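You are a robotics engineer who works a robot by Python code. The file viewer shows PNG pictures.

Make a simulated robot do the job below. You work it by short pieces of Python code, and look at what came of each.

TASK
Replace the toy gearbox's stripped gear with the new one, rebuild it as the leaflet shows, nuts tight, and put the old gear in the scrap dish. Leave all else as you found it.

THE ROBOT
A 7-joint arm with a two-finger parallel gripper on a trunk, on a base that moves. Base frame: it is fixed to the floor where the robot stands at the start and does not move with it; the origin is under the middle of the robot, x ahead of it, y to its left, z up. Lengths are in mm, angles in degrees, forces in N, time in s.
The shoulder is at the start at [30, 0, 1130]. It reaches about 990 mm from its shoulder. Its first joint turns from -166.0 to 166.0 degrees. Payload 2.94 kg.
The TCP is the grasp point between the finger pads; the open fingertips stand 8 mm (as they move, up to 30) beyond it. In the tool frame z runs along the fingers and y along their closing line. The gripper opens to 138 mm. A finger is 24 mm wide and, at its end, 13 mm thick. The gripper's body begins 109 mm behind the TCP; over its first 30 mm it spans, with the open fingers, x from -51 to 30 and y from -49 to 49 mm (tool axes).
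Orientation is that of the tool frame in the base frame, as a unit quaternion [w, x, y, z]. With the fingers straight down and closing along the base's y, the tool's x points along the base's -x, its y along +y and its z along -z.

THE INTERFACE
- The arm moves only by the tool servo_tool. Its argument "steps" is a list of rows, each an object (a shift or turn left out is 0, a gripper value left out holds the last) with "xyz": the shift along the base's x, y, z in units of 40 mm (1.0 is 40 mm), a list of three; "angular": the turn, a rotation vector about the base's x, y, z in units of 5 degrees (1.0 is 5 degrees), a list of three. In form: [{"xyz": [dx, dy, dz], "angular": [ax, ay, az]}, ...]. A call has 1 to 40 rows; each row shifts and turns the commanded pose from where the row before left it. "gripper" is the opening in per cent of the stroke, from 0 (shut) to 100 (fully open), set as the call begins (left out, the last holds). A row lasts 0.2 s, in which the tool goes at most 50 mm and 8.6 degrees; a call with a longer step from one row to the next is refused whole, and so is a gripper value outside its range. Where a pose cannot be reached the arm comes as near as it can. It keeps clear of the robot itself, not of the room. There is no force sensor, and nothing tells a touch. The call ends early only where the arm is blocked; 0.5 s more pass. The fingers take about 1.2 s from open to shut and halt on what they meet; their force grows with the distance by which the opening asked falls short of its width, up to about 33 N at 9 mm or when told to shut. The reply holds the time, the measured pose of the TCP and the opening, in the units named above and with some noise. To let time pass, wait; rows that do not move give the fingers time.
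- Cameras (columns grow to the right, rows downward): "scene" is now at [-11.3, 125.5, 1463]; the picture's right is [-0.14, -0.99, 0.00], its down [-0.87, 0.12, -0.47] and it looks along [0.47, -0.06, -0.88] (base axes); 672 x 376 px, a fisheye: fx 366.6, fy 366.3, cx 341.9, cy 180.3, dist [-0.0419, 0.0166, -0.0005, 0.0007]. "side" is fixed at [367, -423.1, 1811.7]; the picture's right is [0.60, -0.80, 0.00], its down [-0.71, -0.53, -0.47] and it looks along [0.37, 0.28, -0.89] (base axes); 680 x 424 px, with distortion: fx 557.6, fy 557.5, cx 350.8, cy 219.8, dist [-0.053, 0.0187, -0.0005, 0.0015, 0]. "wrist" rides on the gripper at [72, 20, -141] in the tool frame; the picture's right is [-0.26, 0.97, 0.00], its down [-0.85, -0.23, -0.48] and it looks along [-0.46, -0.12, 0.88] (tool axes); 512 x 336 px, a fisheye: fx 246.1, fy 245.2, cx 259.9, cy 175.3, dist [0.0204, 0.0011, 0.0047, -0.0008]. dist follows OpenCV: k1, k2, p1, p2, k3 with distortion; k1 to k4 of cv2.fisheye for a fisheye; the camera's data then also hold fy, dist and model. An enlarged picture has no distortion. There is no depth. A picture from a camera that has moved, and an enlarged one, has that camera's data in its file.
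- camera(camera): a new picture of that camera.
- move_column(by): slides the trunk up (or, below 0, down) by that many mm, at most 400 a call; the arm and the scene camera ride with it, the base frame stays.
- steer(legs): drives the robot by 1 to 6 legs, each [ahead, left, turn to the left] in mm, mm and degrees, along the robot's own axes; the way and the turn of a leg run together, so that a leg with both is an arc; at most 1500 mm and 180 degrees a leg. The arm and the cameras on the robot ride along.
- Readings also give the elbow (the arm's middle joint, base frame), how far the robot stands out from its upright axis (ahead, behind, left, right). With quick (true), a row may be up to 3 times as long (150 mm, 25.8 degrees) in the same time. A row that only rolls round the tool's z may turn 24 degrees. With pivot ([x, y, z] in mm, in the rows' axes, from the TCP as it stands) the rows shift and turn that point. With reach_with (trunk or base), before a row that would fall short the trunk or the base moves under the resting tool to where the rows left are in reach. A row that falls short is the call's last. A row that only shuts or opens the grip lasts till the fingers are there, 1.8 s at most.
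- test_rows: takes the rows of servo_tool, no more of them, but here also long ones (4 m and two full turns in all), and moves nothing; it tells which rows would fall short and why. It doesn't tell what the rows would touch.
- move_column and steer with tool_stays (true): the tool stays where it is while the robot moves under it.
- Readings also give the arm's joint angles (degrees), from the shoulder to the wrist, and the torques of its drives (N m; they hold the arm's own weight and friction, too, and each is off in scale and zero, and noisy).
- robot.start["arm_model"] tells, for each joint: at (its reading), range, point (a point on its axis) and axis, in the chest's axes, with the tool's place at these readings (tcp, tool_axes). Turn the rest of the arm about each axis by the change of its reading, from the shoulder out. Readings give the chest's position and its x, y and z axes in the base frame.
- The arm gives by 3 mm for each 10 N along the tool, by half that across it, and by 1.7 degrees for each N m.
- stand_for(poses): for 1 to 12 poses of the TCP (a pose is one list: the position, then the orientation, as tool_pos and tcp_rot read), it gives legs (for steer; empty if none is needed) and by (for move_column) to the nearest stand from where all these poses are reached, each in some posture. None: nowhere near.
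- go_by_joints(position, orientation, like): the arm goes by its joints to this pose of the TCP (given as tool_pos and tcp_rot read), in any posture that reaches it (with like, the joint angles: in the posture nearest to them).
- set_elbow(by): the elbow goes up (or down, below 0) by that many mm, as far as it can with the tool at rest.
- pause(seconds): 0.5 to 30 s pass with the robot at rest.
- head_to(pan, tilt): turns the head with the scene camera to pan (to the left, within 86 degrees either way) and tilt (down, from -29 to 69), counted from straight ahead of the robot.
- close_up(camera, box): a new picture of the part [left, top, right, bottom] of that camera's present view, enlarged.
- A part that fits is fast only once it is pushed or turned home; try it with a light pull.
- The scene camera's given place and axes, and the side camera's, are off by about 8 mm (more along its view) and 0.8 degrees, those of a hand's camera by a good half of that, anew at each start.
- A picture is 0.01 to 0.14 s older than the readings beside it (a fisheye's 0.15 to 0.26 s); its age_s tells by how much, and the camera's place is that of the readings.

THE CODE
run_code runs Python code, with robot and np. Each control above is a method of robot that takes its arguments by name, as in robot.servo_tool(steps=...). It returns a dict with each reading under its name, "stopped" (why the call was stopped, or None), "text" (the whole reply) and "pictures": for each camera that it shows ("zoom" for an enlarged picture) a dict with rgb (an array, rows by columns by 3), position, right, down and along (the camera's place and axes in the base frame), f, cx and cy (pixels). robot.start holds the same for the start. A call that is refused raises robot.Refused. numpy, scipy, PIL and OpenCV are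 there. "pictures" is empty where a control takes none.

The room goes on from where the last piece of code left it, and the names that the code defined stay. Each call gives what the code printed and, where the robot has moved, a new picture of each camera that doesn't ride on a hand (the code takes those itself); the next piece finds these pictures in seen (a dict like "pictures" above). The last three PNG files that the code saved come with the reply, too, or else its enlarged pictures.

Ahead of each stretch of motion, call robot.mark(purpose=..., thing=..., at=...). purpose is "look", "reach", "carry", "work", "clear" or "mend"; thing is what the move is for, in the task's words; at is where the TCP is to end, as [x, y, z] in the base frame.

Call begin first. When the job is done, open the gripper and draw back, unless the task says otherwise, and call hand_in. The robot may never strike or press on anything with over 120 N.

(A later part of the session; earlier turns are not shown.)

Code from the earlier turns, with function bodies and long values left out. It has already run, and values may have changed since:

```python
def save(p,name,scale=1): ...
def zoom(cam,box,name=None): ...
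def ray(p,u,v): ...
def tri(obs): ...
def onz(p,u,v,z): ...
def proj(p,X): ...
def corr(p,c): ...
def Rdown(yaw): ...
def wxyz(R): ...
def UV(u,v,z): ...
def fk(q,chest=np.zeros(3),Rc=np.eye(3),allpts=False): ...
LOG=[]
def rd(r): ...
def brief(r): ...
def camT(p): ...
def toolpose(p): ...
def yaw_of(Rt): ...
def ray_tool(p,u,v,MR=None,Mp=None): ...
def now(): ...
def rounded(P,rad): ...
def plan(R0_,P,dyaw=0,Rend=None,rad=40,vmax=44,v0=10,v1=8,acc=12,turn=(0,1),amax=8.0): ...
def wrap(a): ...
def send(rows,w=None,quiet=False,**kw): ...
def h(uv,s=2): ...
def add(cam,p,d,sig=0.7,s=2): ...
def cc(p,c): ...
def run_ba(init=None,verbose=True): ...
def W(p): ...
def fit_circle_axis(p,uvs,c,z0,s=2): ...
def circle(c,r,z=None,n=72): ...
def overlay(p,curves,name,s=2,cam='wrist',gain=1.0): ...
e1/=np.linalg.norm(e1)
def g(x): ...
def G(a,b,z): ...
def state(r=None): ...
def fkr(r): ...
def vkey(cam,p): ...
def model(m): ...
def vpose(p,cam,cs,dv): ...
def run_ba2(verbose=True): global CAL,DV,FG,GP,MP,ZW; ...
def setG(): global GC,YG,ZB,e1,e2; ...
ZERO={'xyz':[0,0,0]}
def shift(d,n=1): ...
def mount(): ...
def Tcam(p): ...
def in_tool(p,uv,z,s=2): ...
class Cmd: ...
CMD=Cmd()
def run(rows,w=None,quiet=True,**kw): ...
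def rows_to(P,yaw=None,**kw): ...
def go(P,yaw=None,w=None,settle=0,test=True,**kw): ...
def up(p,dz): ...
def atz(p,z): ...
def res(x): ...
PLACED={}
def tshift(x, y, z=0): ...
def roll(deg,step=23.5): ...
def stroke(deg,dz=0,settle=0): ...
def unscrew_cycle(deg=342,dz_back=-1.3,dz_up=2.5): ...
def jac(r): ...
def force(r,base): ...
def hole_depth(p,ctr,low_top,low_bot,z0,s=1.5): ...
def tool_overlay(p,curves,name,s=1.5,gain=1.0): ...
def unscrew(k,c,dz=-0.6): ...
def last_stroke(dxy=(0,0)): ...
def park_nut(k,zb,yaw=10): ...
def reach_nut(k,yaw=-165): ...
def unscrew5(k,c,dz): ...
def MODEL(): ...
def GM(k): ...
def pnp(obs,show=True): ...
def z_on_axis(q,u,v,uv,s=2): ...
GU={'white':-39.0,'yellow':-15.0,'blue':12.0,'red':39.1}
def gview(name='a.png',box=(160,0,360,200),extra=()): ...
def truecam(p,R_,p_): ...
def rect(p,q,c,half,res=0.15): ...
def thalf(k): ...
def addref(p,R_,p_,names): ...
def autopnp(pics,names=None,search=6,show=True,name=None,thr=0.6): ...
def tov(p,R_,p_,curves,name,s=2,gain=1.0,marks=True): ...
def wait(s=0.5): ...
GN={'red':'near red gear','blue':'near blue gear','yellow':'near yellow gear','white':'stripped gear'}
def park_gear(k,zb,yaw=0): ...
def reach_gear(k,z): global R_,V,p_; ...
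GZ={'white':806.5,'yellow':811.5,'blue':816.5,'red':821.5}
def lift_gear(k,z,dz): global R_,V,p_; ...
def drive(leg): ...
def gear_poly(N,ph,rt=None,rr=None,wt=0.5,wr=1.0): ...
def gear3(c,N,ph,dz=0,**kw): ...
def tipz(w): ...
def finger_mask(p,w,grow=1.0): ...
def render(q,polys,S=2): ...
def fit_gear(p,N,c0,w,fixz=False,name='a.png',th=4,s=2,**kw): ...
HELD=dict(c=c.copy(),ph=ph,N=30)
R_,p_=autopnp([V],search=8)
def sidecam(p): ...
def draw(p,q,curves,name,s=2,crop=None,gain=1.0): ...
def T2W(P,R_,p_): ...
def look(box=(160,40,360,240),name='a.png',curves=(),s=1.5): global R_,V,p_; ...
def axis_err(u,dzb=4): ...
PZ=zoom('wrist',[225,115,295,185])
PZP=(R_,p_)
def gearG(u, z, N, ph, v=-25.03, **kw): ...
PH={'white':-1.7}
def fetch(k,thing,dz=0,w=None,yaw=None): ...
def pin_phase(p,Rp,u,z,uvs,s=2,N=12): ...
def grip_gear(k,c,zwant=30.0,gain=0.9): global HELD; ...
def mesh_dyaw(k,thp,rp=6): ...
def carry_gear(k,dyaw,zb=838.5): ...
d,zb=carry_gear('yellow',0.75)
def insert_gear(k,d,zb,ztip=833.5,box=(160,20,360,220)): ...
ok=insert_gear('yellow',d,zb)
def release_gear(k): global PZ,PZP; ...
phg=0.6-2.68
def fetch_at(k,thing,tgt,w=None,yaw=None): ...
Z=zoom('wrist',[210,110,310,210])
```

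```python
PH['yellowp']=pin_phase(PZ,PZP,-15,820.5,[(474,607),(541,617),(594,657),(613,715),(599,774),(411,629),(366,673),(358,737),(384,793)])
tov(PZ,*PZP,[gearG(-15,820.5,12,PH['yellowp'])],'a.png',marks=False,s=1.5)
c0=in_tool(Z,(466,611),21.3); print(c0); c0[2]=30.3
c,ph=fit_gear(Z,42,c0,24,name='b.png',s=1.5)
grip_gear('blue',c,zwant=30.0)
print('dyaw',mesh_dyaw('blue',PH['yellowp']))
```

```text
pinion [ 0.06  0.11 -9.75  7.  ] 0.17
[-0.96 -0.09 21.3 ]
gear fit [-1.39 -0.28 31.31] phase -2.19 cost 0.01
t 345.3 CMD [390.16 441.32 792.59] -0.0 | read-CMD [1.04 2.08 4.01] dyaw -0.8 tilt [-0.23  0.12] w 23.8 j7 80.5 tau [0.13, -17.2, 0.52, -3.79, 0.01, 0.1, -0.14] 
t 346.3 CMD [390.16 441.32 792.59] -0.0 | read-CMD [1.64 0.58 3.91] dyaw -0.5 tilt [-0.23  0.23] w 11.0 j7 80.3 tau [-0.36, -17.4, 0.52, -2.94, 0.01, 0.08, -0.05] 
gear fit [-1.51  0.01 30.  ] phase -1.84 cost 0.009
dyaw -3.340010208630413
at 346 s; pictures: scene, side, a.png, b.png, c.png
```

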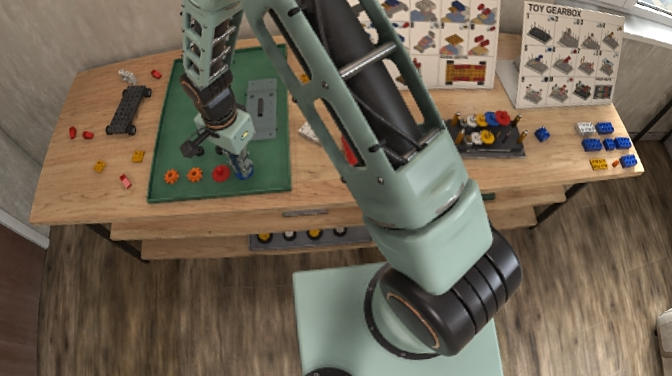

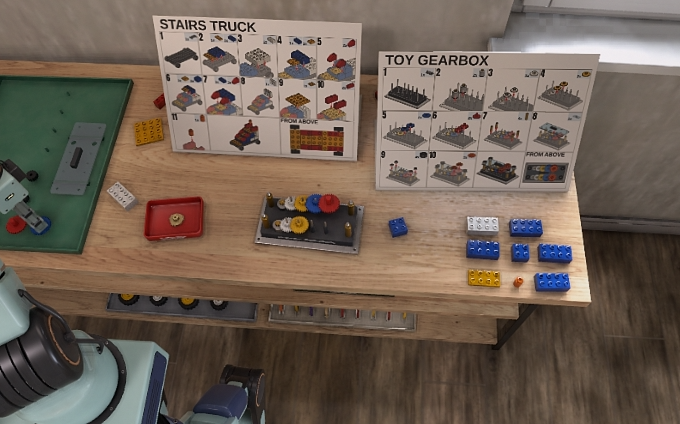

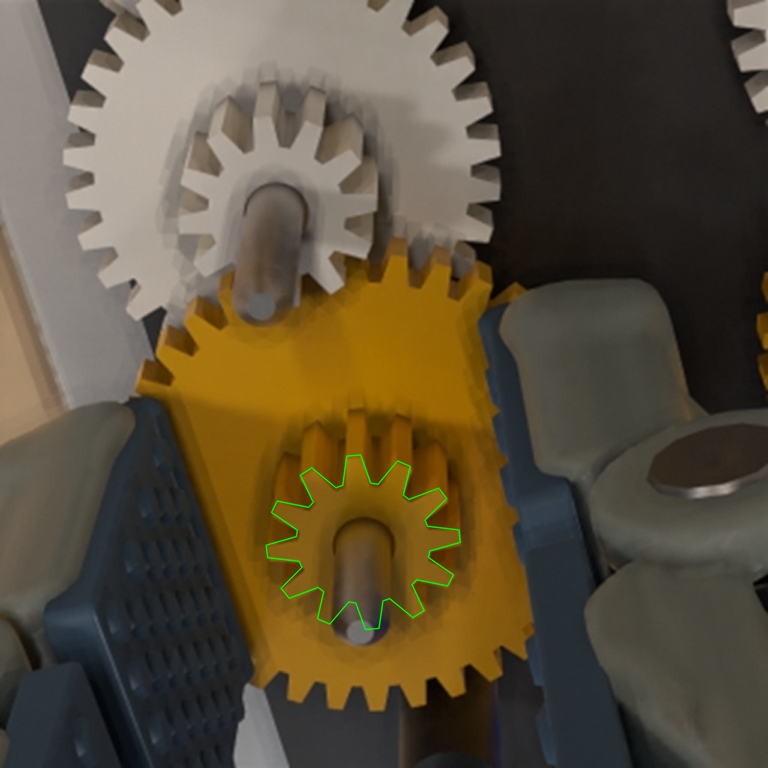

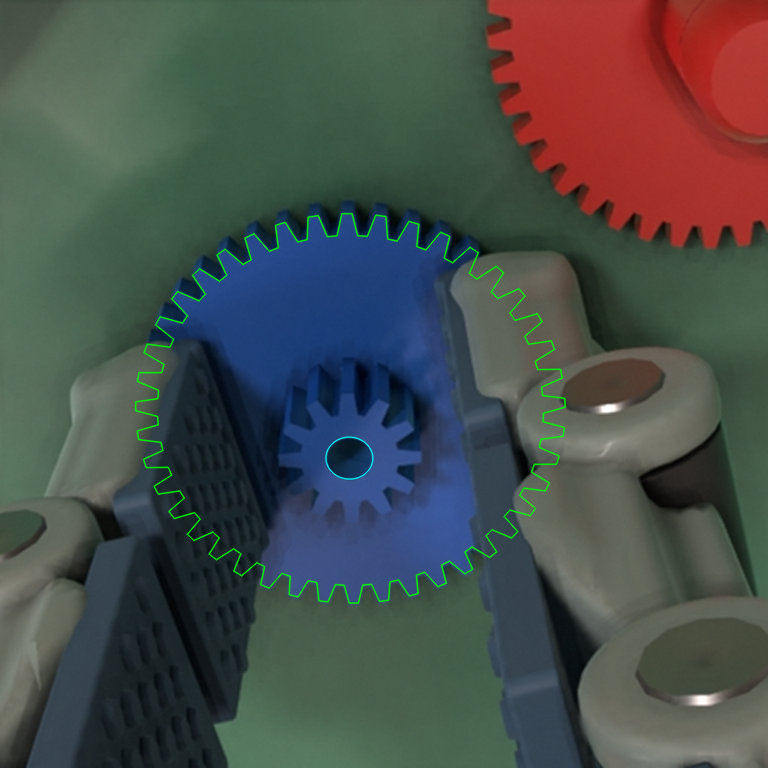

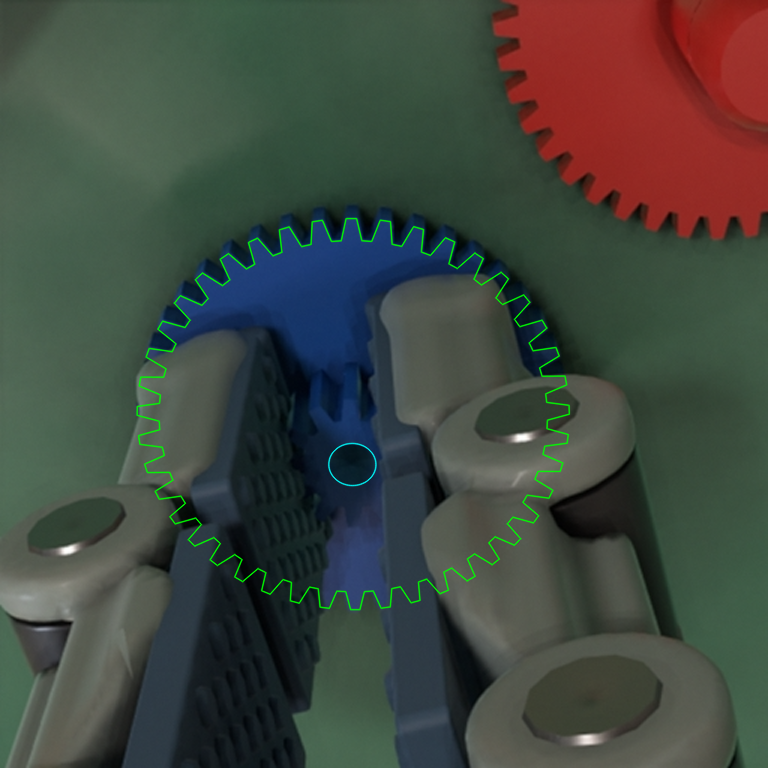

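```python
ERR=np.array([1.4,1.6,3.6])
d,zb=carry_gear('blue',-3.35)
Z=zoom('wrist',[210,110,310,210]); tool_overlay(Z,[gear3(HELD['c'],42,HELD['ph']),circle(up(HELD['c'],-9),2.3)],'b.png')
```

```text
t 351.4 CMD [723.8  -44.61 868.9 ] -63.1 | read-CMD [0.4  2.91 3.7 ] dyaw -0.4 tilt [-0.26  0.02] w 11.0 j7 48.7 tau [-0.33, -17.81, -1.21, -4.84, 0.06, 0.08, -0.09] 
used ['baseNL', 'knot', 'motF', 'motN', 'pinF1', 'pinF2', 'pinF3', 'pinN1', 'pinN2', 'scrFR', 'scrNL', 'studFL', 'studFR', 'studNL']
PnP TCP g [ 10.13 -23.93 872.03] yaw-YG -93.47 tilt [-0.33 -0.03] | true-CMD [2.1  2.43 3.13] cam err [ 1.69  0.31 -1.24  0.07  0.11  0.28] maxres px 0.37
bore bottom g [ 11.55 -24.19 838.03] err [-0.45  0.84]
at 351 s; pictures: scene, side, a.png, b.png
```

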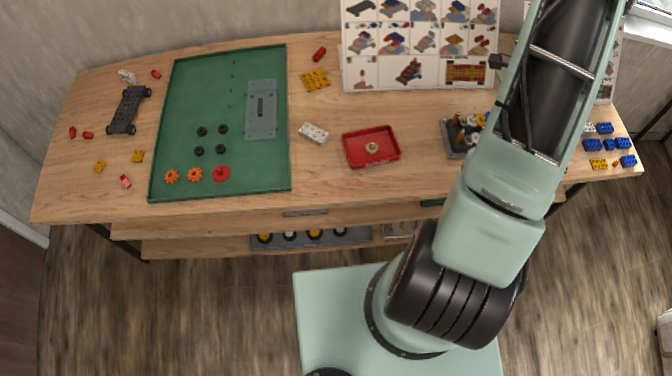

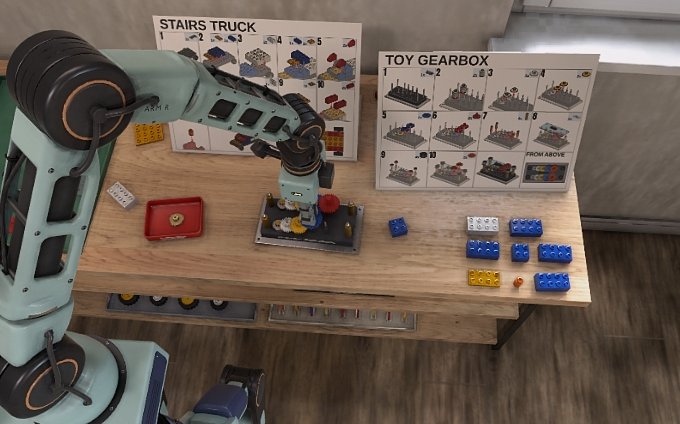

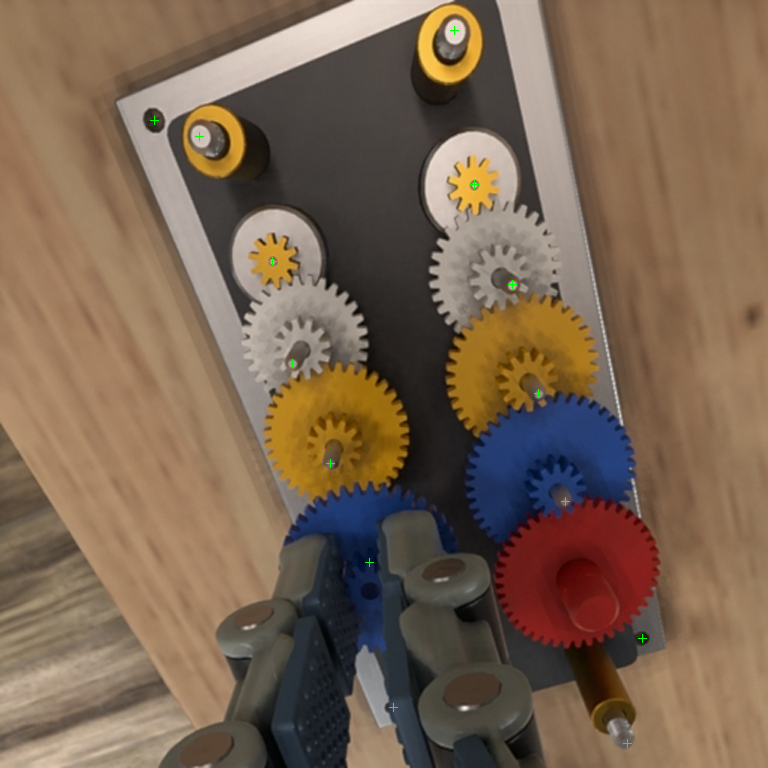

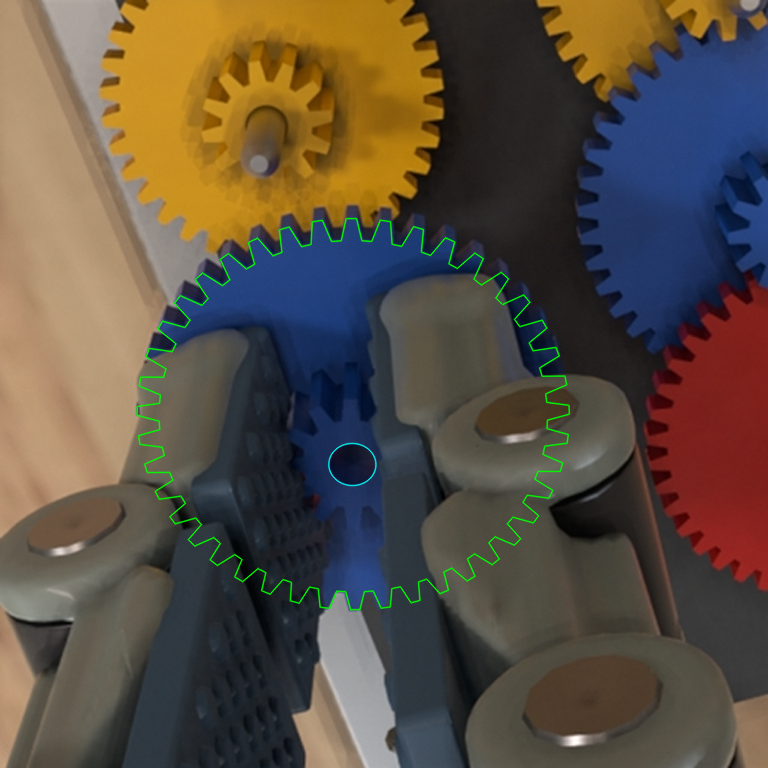

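```python
ok=insert_gear('blue',d,zb,box=(160,0,360,200)); print(ok)
```

```text
t 352.7 CMD [723.45 -45.18 859.87] -63.1 | read-CMD [0.55 2.58 3.53] dyaw -0.4 tilt [-0.26  0.02] w 11.0 j7 48.3 tau [0.32, -18.07, -1.05, -4.26, -0.06, 0.03, -0.11] 
F [-0.36 -0.73 -0.22  0.03 -0.06  0.02]
used ['baseFL', 'baseNL', 'knot', 'motF', 'motN', 'pinF1', 'pinF2', 'pinF3', 'pinN1', 'pinN2', 'scrFL', 'scrNL', 'studFL', 'studNL']
PnP TCP g [ 10.91 -25.15 862.7 ] yaw-YG -93.5 tilt [-0.36  0.01] | true-CMD [1.79 1.71 2.83] cam err [ 1.39 -0.1  -1.35  0.01  0.15  0.31] maxres px 0.41
bore bottom g [ 12.3  -25.41 828.69] err [ 0.3  -0.38]
t 354.2 CMD [723.5  -45.07 843.28] -63.1 | read-CMD [0.4  2.17 4.32] dyaw -0.4 tilt [-0.23  0.28] w 11.0 j7 47.7 tau [1.38, -17.54, -2.23, -5.56, -0.36, -0.57, -0.07] 
F [ 1.65 -3.15 -1.52  0.01  0.01 -0.01]
used ['baseNL', 'motF', 'motN', 'pinF1', 'pinF2', 'pinF3', 'pinN1', 'pinN2', 'pinN3', 'scrFL', 'scrFR', 'scrNL', 'studFL', 'studNL']
PnP TCP g [ 11.15 -25.02 848.33] yaw-YG -93.56 tilt [-0.38  0.14] | true-CMD [1.96 1.45 5.05] cam err [ 1.54 -0.66 -0.86 -0.04  0.03  0.32] maxres px 0.35
bore bottom g [ 12.47 -25.26 814.32] err [ 0.47 -0.23]
False
at 354 s; pictures: scene, side, a.png
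```

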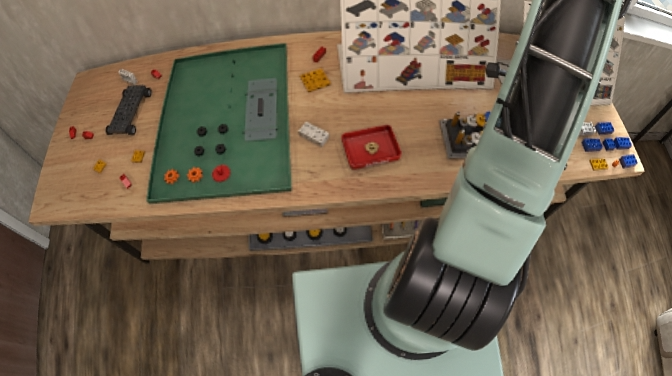

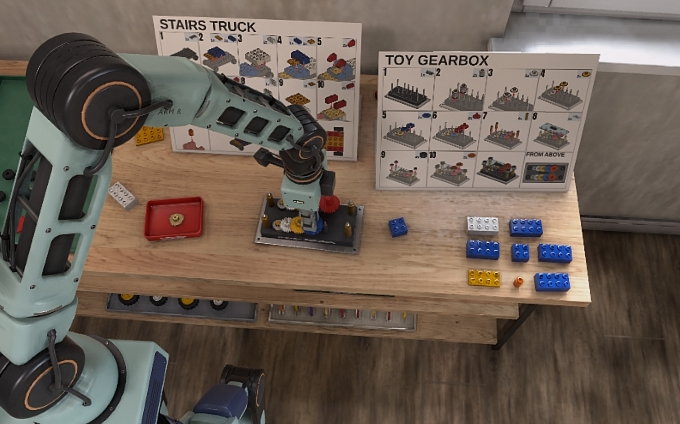

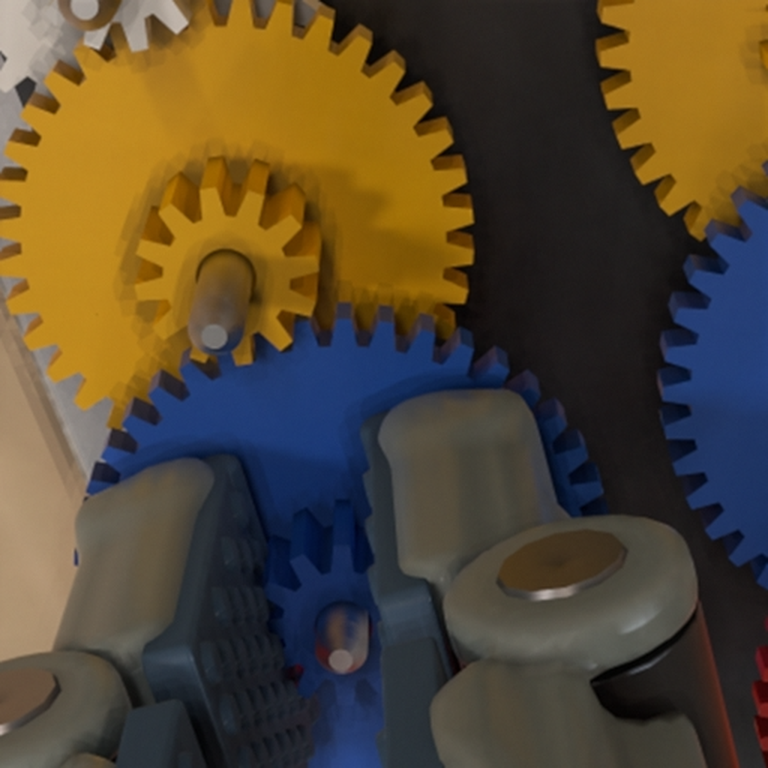

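```python
b=[-0.33,-17.81,-1.21,-4.84,0.06,0.08,-0.09]
r=run(shift(-0.5*e1+[0,0,-1.6])+[ZERO]); print('F',force(r,b))
release_gear('blue')
phg=-3.5+1.84
tov(PZ,*PZP,[gearG(12,816.5,42,phg),circle(G(12,-25.03,825.5),7)],'a.png',marks=False)
```

```text
t 354.7 CMD [723.25 -44.64 841.68] -63.1 | read-CMD [1.55 0.84 4.52] dyaw -0.5 tilt [-0.16 -0.04] w 11.0 j7 47.8 tau [0.04, -18.39, -1.93, -4.23, -0.14, -0.23, -0.1] 
F [ 0.15 -1.15 -0.24 -0.05 -0.1   0.01]
t 355.7 CMD [723.25 -44.64 841.68] -63.1 | read-CMD [ 1.55 -0.06  4.82] dyaw -0.5 tilt [-0.06 -0.1 ] w 23.3 j7 47.8 tau [-0.75, -16.47, -0.38, -3.94, 0.17, 0.23, -0.01] 
used ['baseNL', 'motF', 'motN', 'pinF1', 'pinF2', 'pinF3', 'pinN1', 'pinN2', 'pinN3', 'scrFR', 'scrNL', 'scrNR', 'studNL']
PnP TCP g [ 12.32 -25.17 847.17] yaw-YG -93.58 tilt [-0.17 -0.06] | true-CMD [ 2.68 -0.06  5.49] cam err [ 1.68 -0.71 -0.81  0.02  0.07  0.3 ] maxres px 0.72
at 356 s; pictures: scene, side, a.png
```

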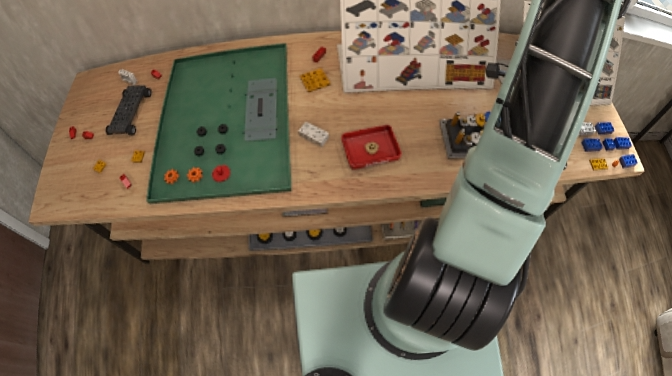

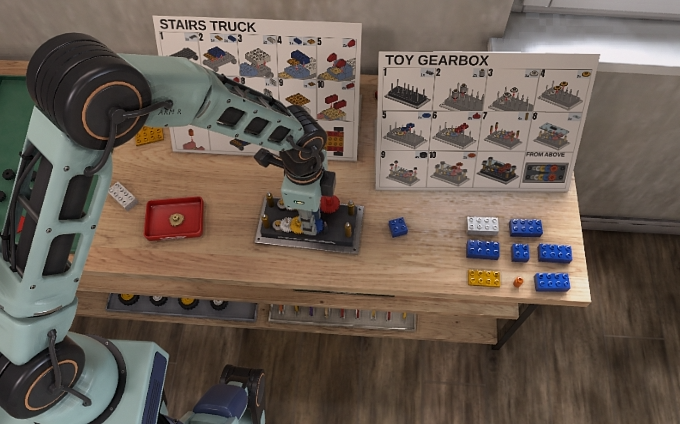

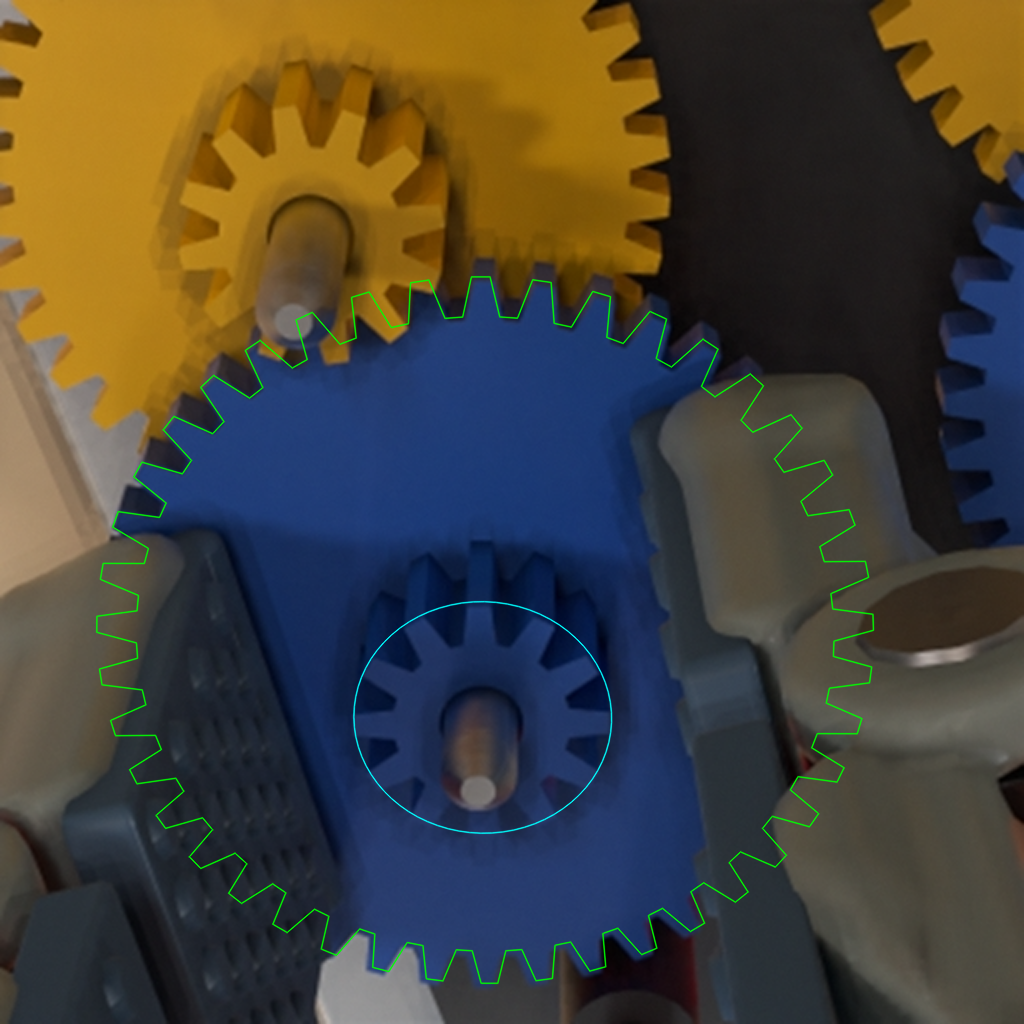

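```python
PH['bluep']=pin_phase(PZ,PZP,12,825.5,[(479,601),(546,616),(594,656),(611,718),(594,778),(417,619),(371,662),(355,720),(373,778)])
tov(PZ,*PZP,[gearG(12,825.5,12,PH['bluep'])],'a.png',marks=False,s=1.5)
r=fetch_at('red',GN['red'],np.array([360.5,489.5,794.3]))
Z=zoom('wrist',[210,110,310,210]); save(Z,'b.png',2)
```

```text
pinion [ 0.01  0.04 11.69  6.99] 0.19
t 360.6 CMD [360.5 489.5 794.3] -0.0 | read-CMD [-0.8  1.4  2.9] dyaw -0.7 tilt [-0.34  0.  ] w 23.3 j7 84.0 tau [0.03, -19.13, 0.39, -3.95, -0.02, 0.08, -0.11]
at 361 s; pictures: scene, side, a.png, b.png
```

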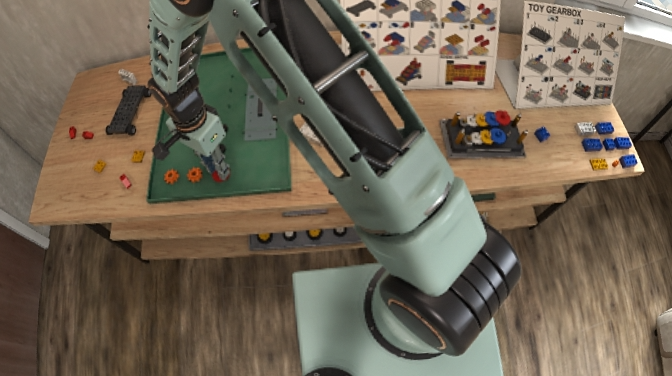

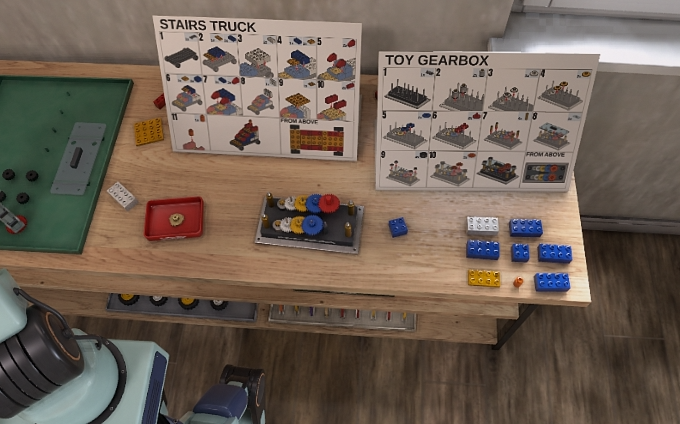

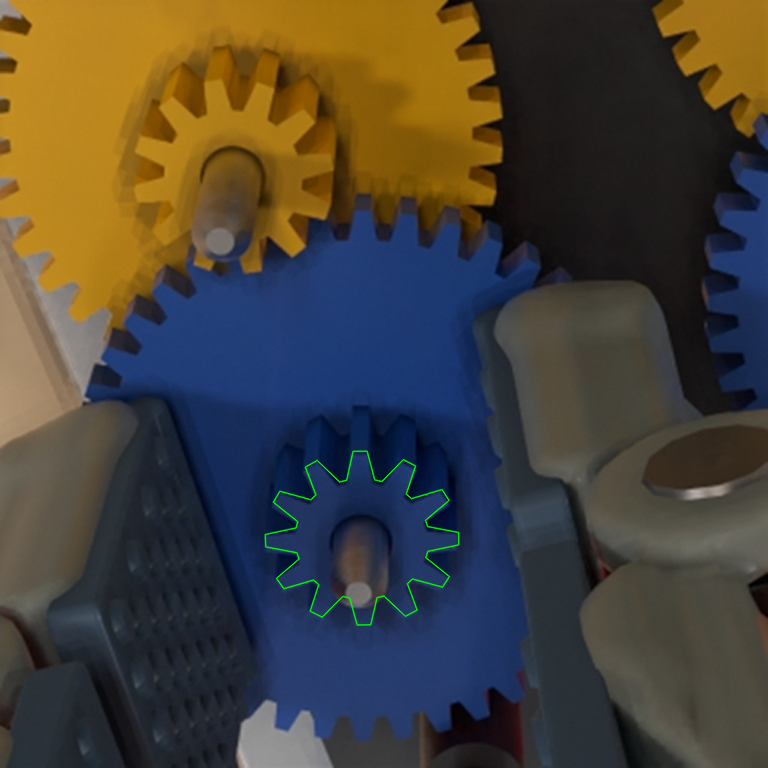

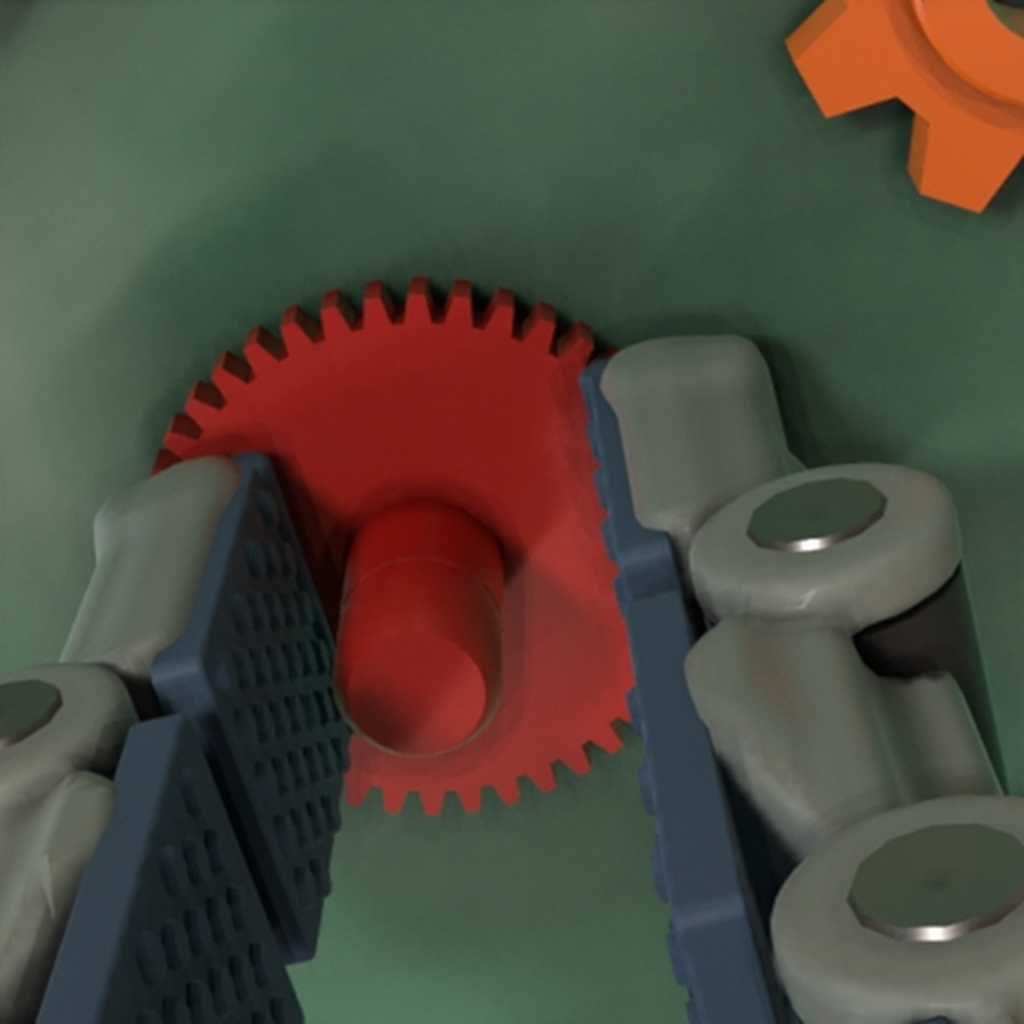

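```python
c0=in_tool(Z,(417,692),11.5); print(c0); c0[2]=32
c,ph=fit_gear(Z,42,c0,23.5,name='b.png',s=1.5)
grip_gear('red',c,zwant=max(c[2],31.5))
print('dyaw',mesh_dyaw('red',PH['bluep']))
```

```text
[-1.46 -3.67 11.5 ]
gear fit [-1.34 -3.68 31.27] phase -2.53 cost 0.0106
t 361.3 CMD [361.7  486.19 794.53] -0.0 | read-CMD [1.2  2.01 3.87] dyaw -0.7 tilt [-0.34  0.  ] w 23.3 j7 83.8 tau [0.21, -18.98, 0.68, -4.3, -0.04, -0.09, -0.07] 
t 362.2 CMD [361.7  486.19 794.53] -0.0 | read-CMD [1.3  2.01 3.77] dyaw -0.7 tilt [-0.34  0.  ] w 12.0 j7 83.8 tau [-0.81, -19.38, 0.42, -4.76, 0.09, 0.06, -0.05] 
gear fit [-0.14 -0.1  31.5 ] phase -2.49 cost 0.0124
dyaw -1.5465795808167502
at 362 s; pictures: scene, side, b.png, c.png
```

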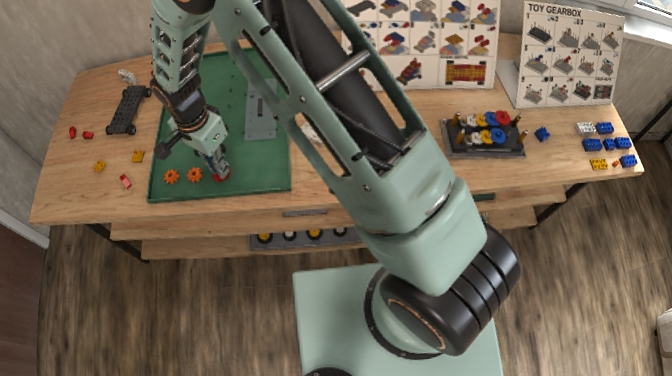

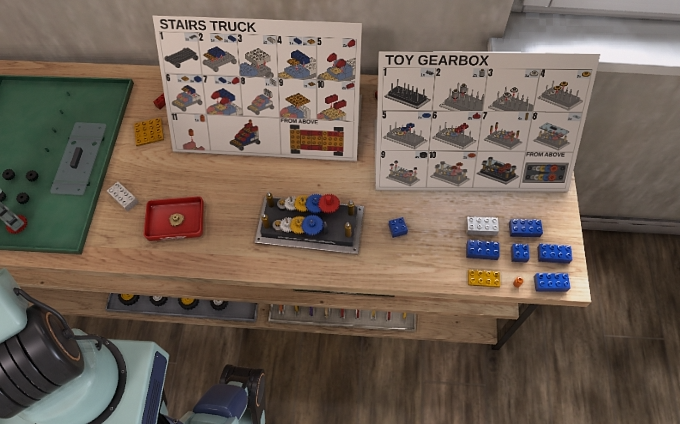

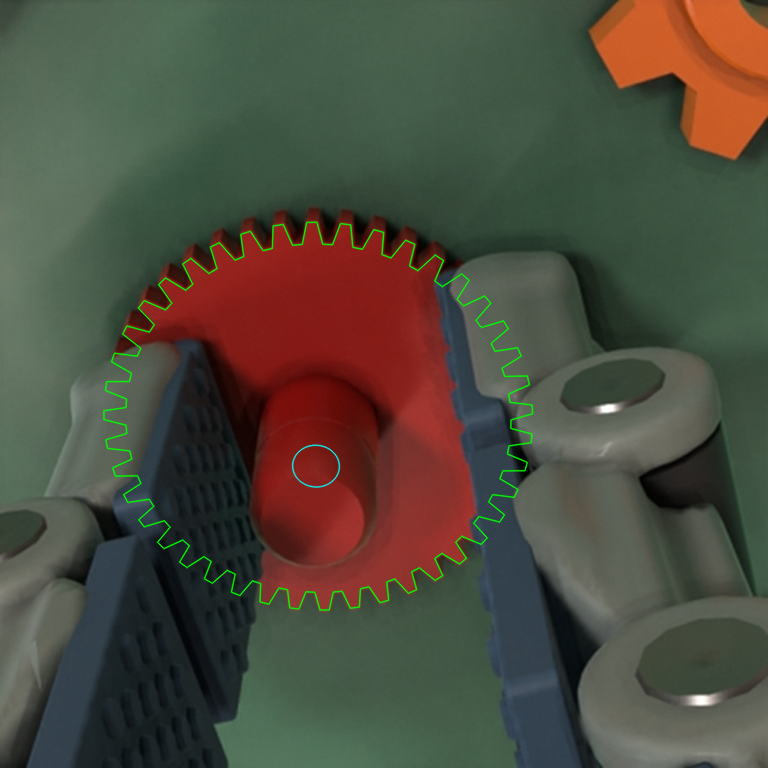

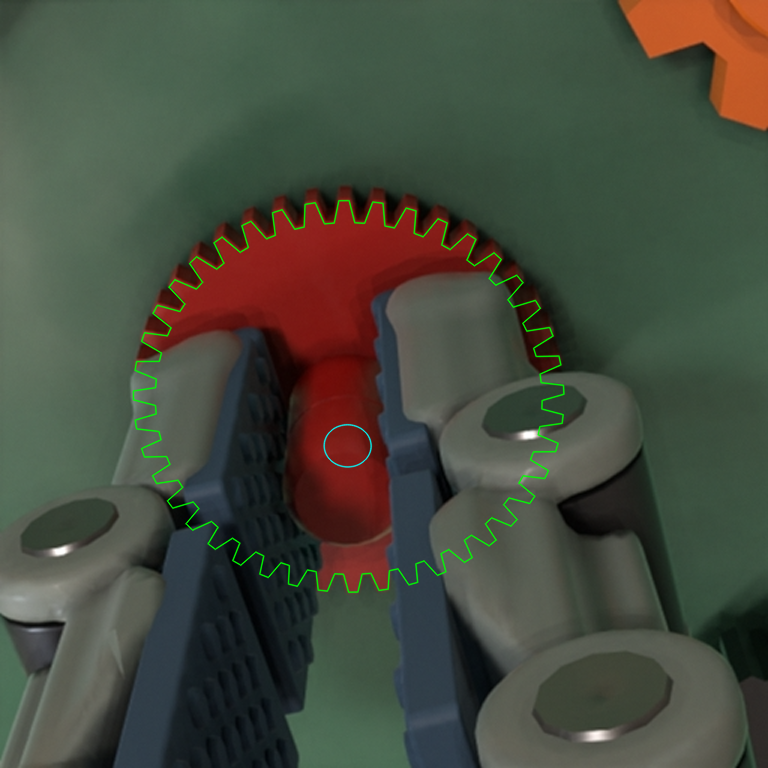

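```python
ERR=np.array([2.0,1.4,4.2])
d,zb=carry_gear('red',-1.45,zb=837.0)
Z=zoom('wrist',[210,110,310,210]); tool_overlay(Z,[gear3(HELD['c'],42,HELD['ph'])],'b.png')
```

```text
t 367.5 CMD [737.58 -68.99 868.3 ] -61.2 | read-CMD [0.52 0.29 3.2 ] dyaw -0.6 tilt [-0.2   0.12] w 12.0 j7 44.3 tau [-0.23, -18.85, -1.17, -5.05, 0.0, 0.12, 0.02] 
used ['knot', 'motF', 'motN', 'pinF1', 'pinF2', 'pinF3', 'pinN1', 'pinN2', 'pinN3', 'scrFR', 'studFR']
PnP TCP g [ 39.56 -24.61 871.87] yaw-YG -91.74 tilt [-0.12 -0.02] | true-CMD [2.58 1.05 3.57] cam err [1.08 0.91 0.34 0.01 0.07 0.27] maxres px 0.26
bore bottom g [ 39.67 -24.78 836.37] err [0.57 0.25]
at 368 s; pictures: scene, side, a.png, b.png
```

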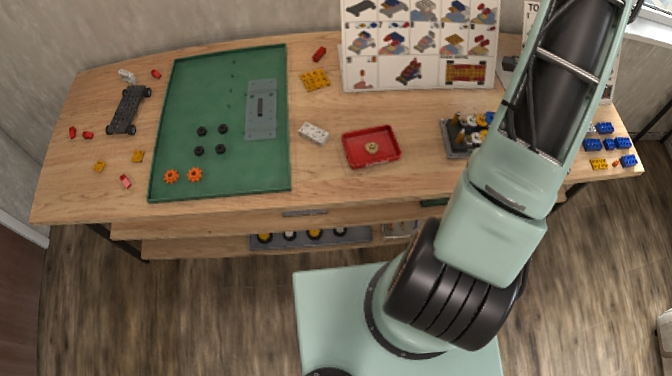

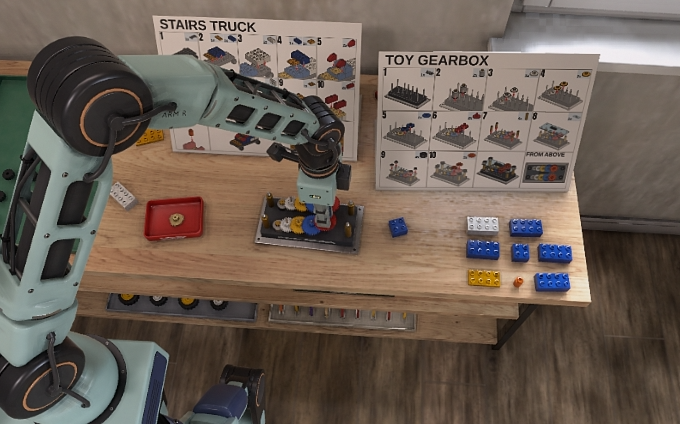

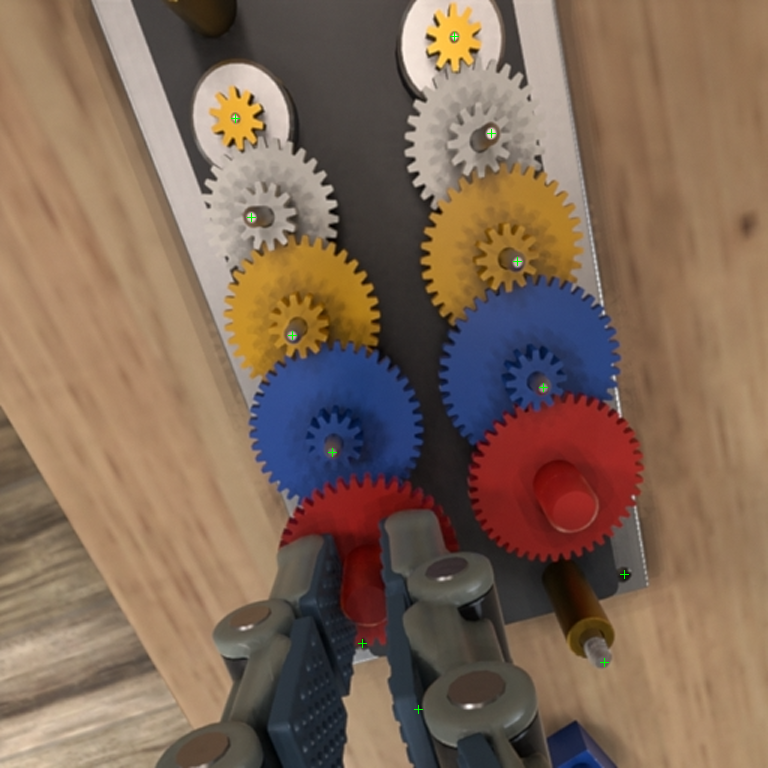

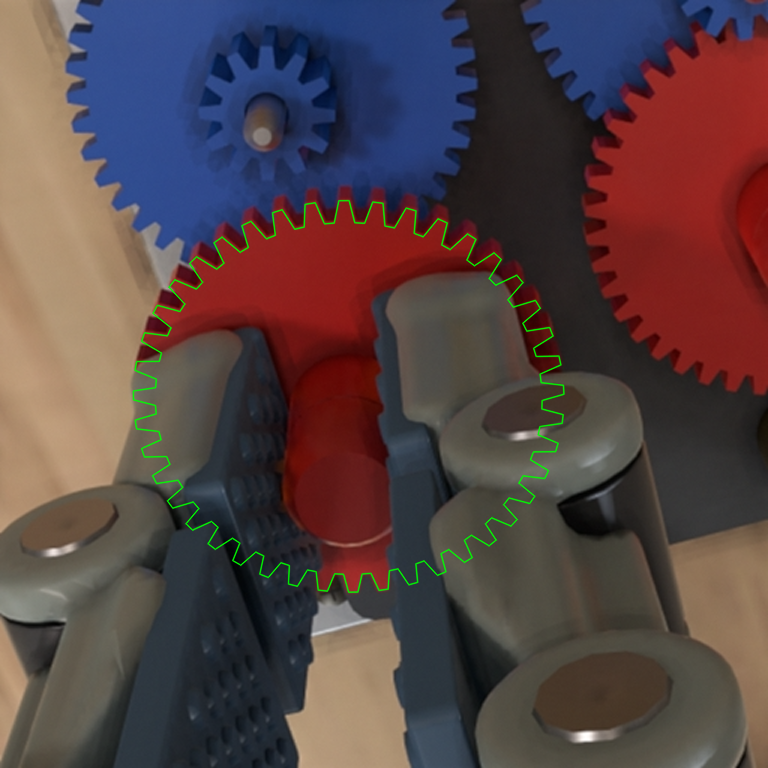

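```python
ok=insert_gear('red',d,zb,ztip=831.9,box=(160,0,360,200)); print(ok)
```

```text
t 368.8 CMD [737.22 -68.73 859.33] -61.2 | read-CMD [1.18 1.73 2.97] dyaw -0.7 tilt [-0.12 -0.2 ] w 12.0 j7 44.3 tau [-1.74, -17.83, 0.35, -3.92, 0.43, 0.5, -0.01] 
F [-0.68  2.96 -1.98 -0.01 -0.02  0.03]
used ['baseNL', 'knot', 'motF', 'motN', 'pinF1', 'pinF2', 'pinF3', 'pinN1', 'pinN2', 'pinN3', 'scrFR', 'scrNL', 'scrNR', 'studFR', 'studNL']
PnP TCP g [ 38.76 -25.02 863.13] yaw-YG -91.77 tilt [-0.13 -0.17] | true-CMD [2.16 1.27 3.8 ] cam err [1.3  1.15 0.25 0.03 0.23 0.35] maxres px 0.53
bore bottom g [ 38.94 -25.25 827.63] err [-0.16 -0.22]
t 370.1 CMD [737.33 -69.17 848.8 ] -61.2 | read-CMD [0.47 1.97 4.5 ] dyaw -0.6 tilt [-0.1   0.06] w 12.0 j7 43.8 tau [-0.34, -17.79, -0.98, -4.59, 0.1, -0.07, -0.02] 
F [ 0.67  0.14 -2.83  0.04 -0.03  0.03]
used ['baseNL', 'motF', 'motN', 'pinF1', 'pinF2', 'pinF3', 'pinN1', 'pinN2', 'pinN3', 'scrFR', 'scrNL', 'scrNR', 'studNL']
PnP TCP g [ 39.05 -24.82 853.37] yaw-YG -91.74 tilt [-0.14  0.  ] | true-CMD [2.38 1.57 4.57] cam err [ 1.82 -0.48 -1.02 -0.07  0.1   0.34] maxres px 0.43
bore bottom g [ 39.14 -25.   817.87] err [0.04 0.03]
True
at 370 s; pictures: scene, side, a.png
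```

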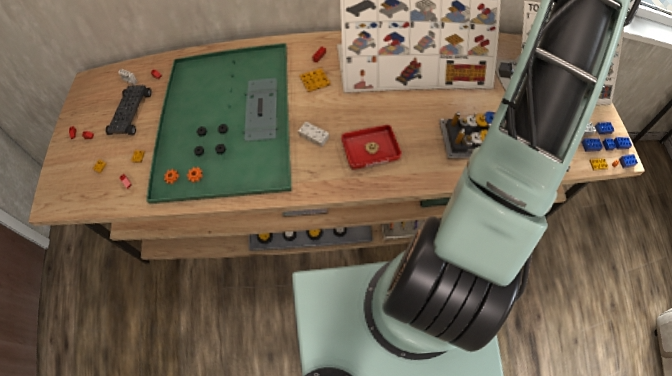

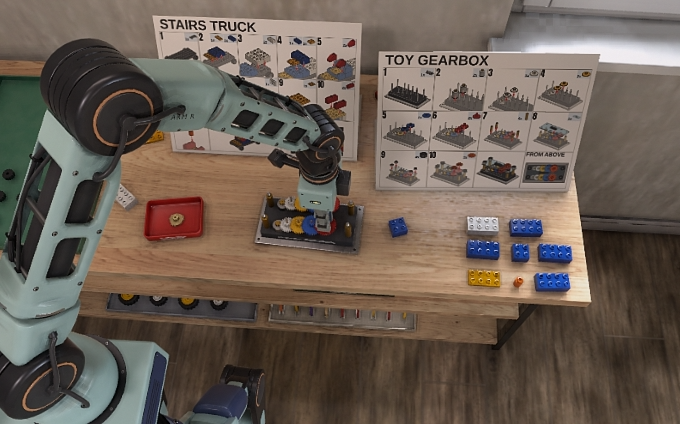

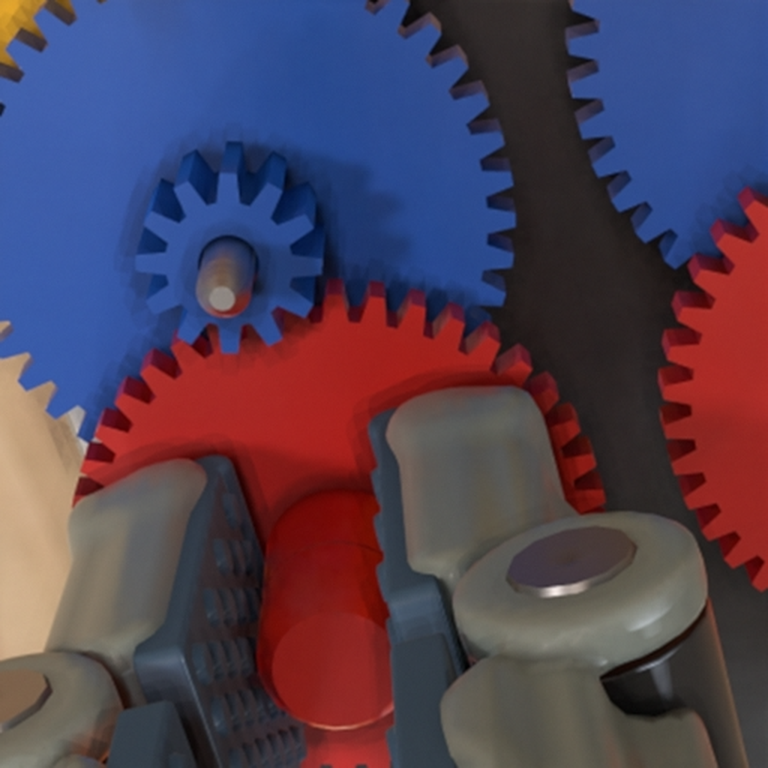

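```python
release_gear('red')
tov(PZ,*PZP,[gearG(39.1,821.5,42,-1.74+2.49),circle(G(39.1,-25.03,842),5.2)],'a.png',marks=False,s=1.5)
tgt=np.array([557.3,503.0,804.4])
robot.mark(purpose='reach',thing='cover plate',at=tgt.tolist())
r=go([atz(CMD.p,910),UV(120,655,900),atz(tgt,870),tgt],yaw=33.85,rad=[22,150,45],vmax=48,v0=8,v1=2,acc=8,turn=(0.12,0.85),settle=3)
Z=zoom('wrist',[170,20,350,200]); save(Z,'b.png',2)
S=zoom('side',[255,190,360,250]); save(S,'c.png',2)
```

```text
t 370.9 CMD [737.33 -69.17 848.8 ] -61.2 | read-CMD [1.07 1.67 5.2 ] dyaw -0.6 tilt [-0.1   0.06] w 23.8 j7 43.8 tau [0.11, -17.94, -1.2, -4.48, -0.07, 0.11, -0.06] 
used ['motF', 'motN', 'pinF1', 'pinF2', 'pinF3', 'pinN1', 'pinN2', 'pinN3', 'scrFR', 'scrNR', 'studFR']
PnP TCP g [ 38.83 -24.5  852.77] yaw-YG -91.73 tilt [-0.04 -0.01] | true-CMD [2.55 1.92 3.97] cam err [ 1.09  0.55 -0.48  0.03  0.06  0.39] maxres px 0.29
t 376.0 CMD [557.3 503.  804.4] 33.8 | read-CMD [-0.3  1.4  3.9] dyaw -0.7 tilt [ 0.14 -0.08] w 23.8 j7 34.4 tau [0.07, -22.59, 1.68, -5.26, 0.01, 0.13, -0.08]
at 376 s; pictures: scene, side, a.png, b.png, c.png
```

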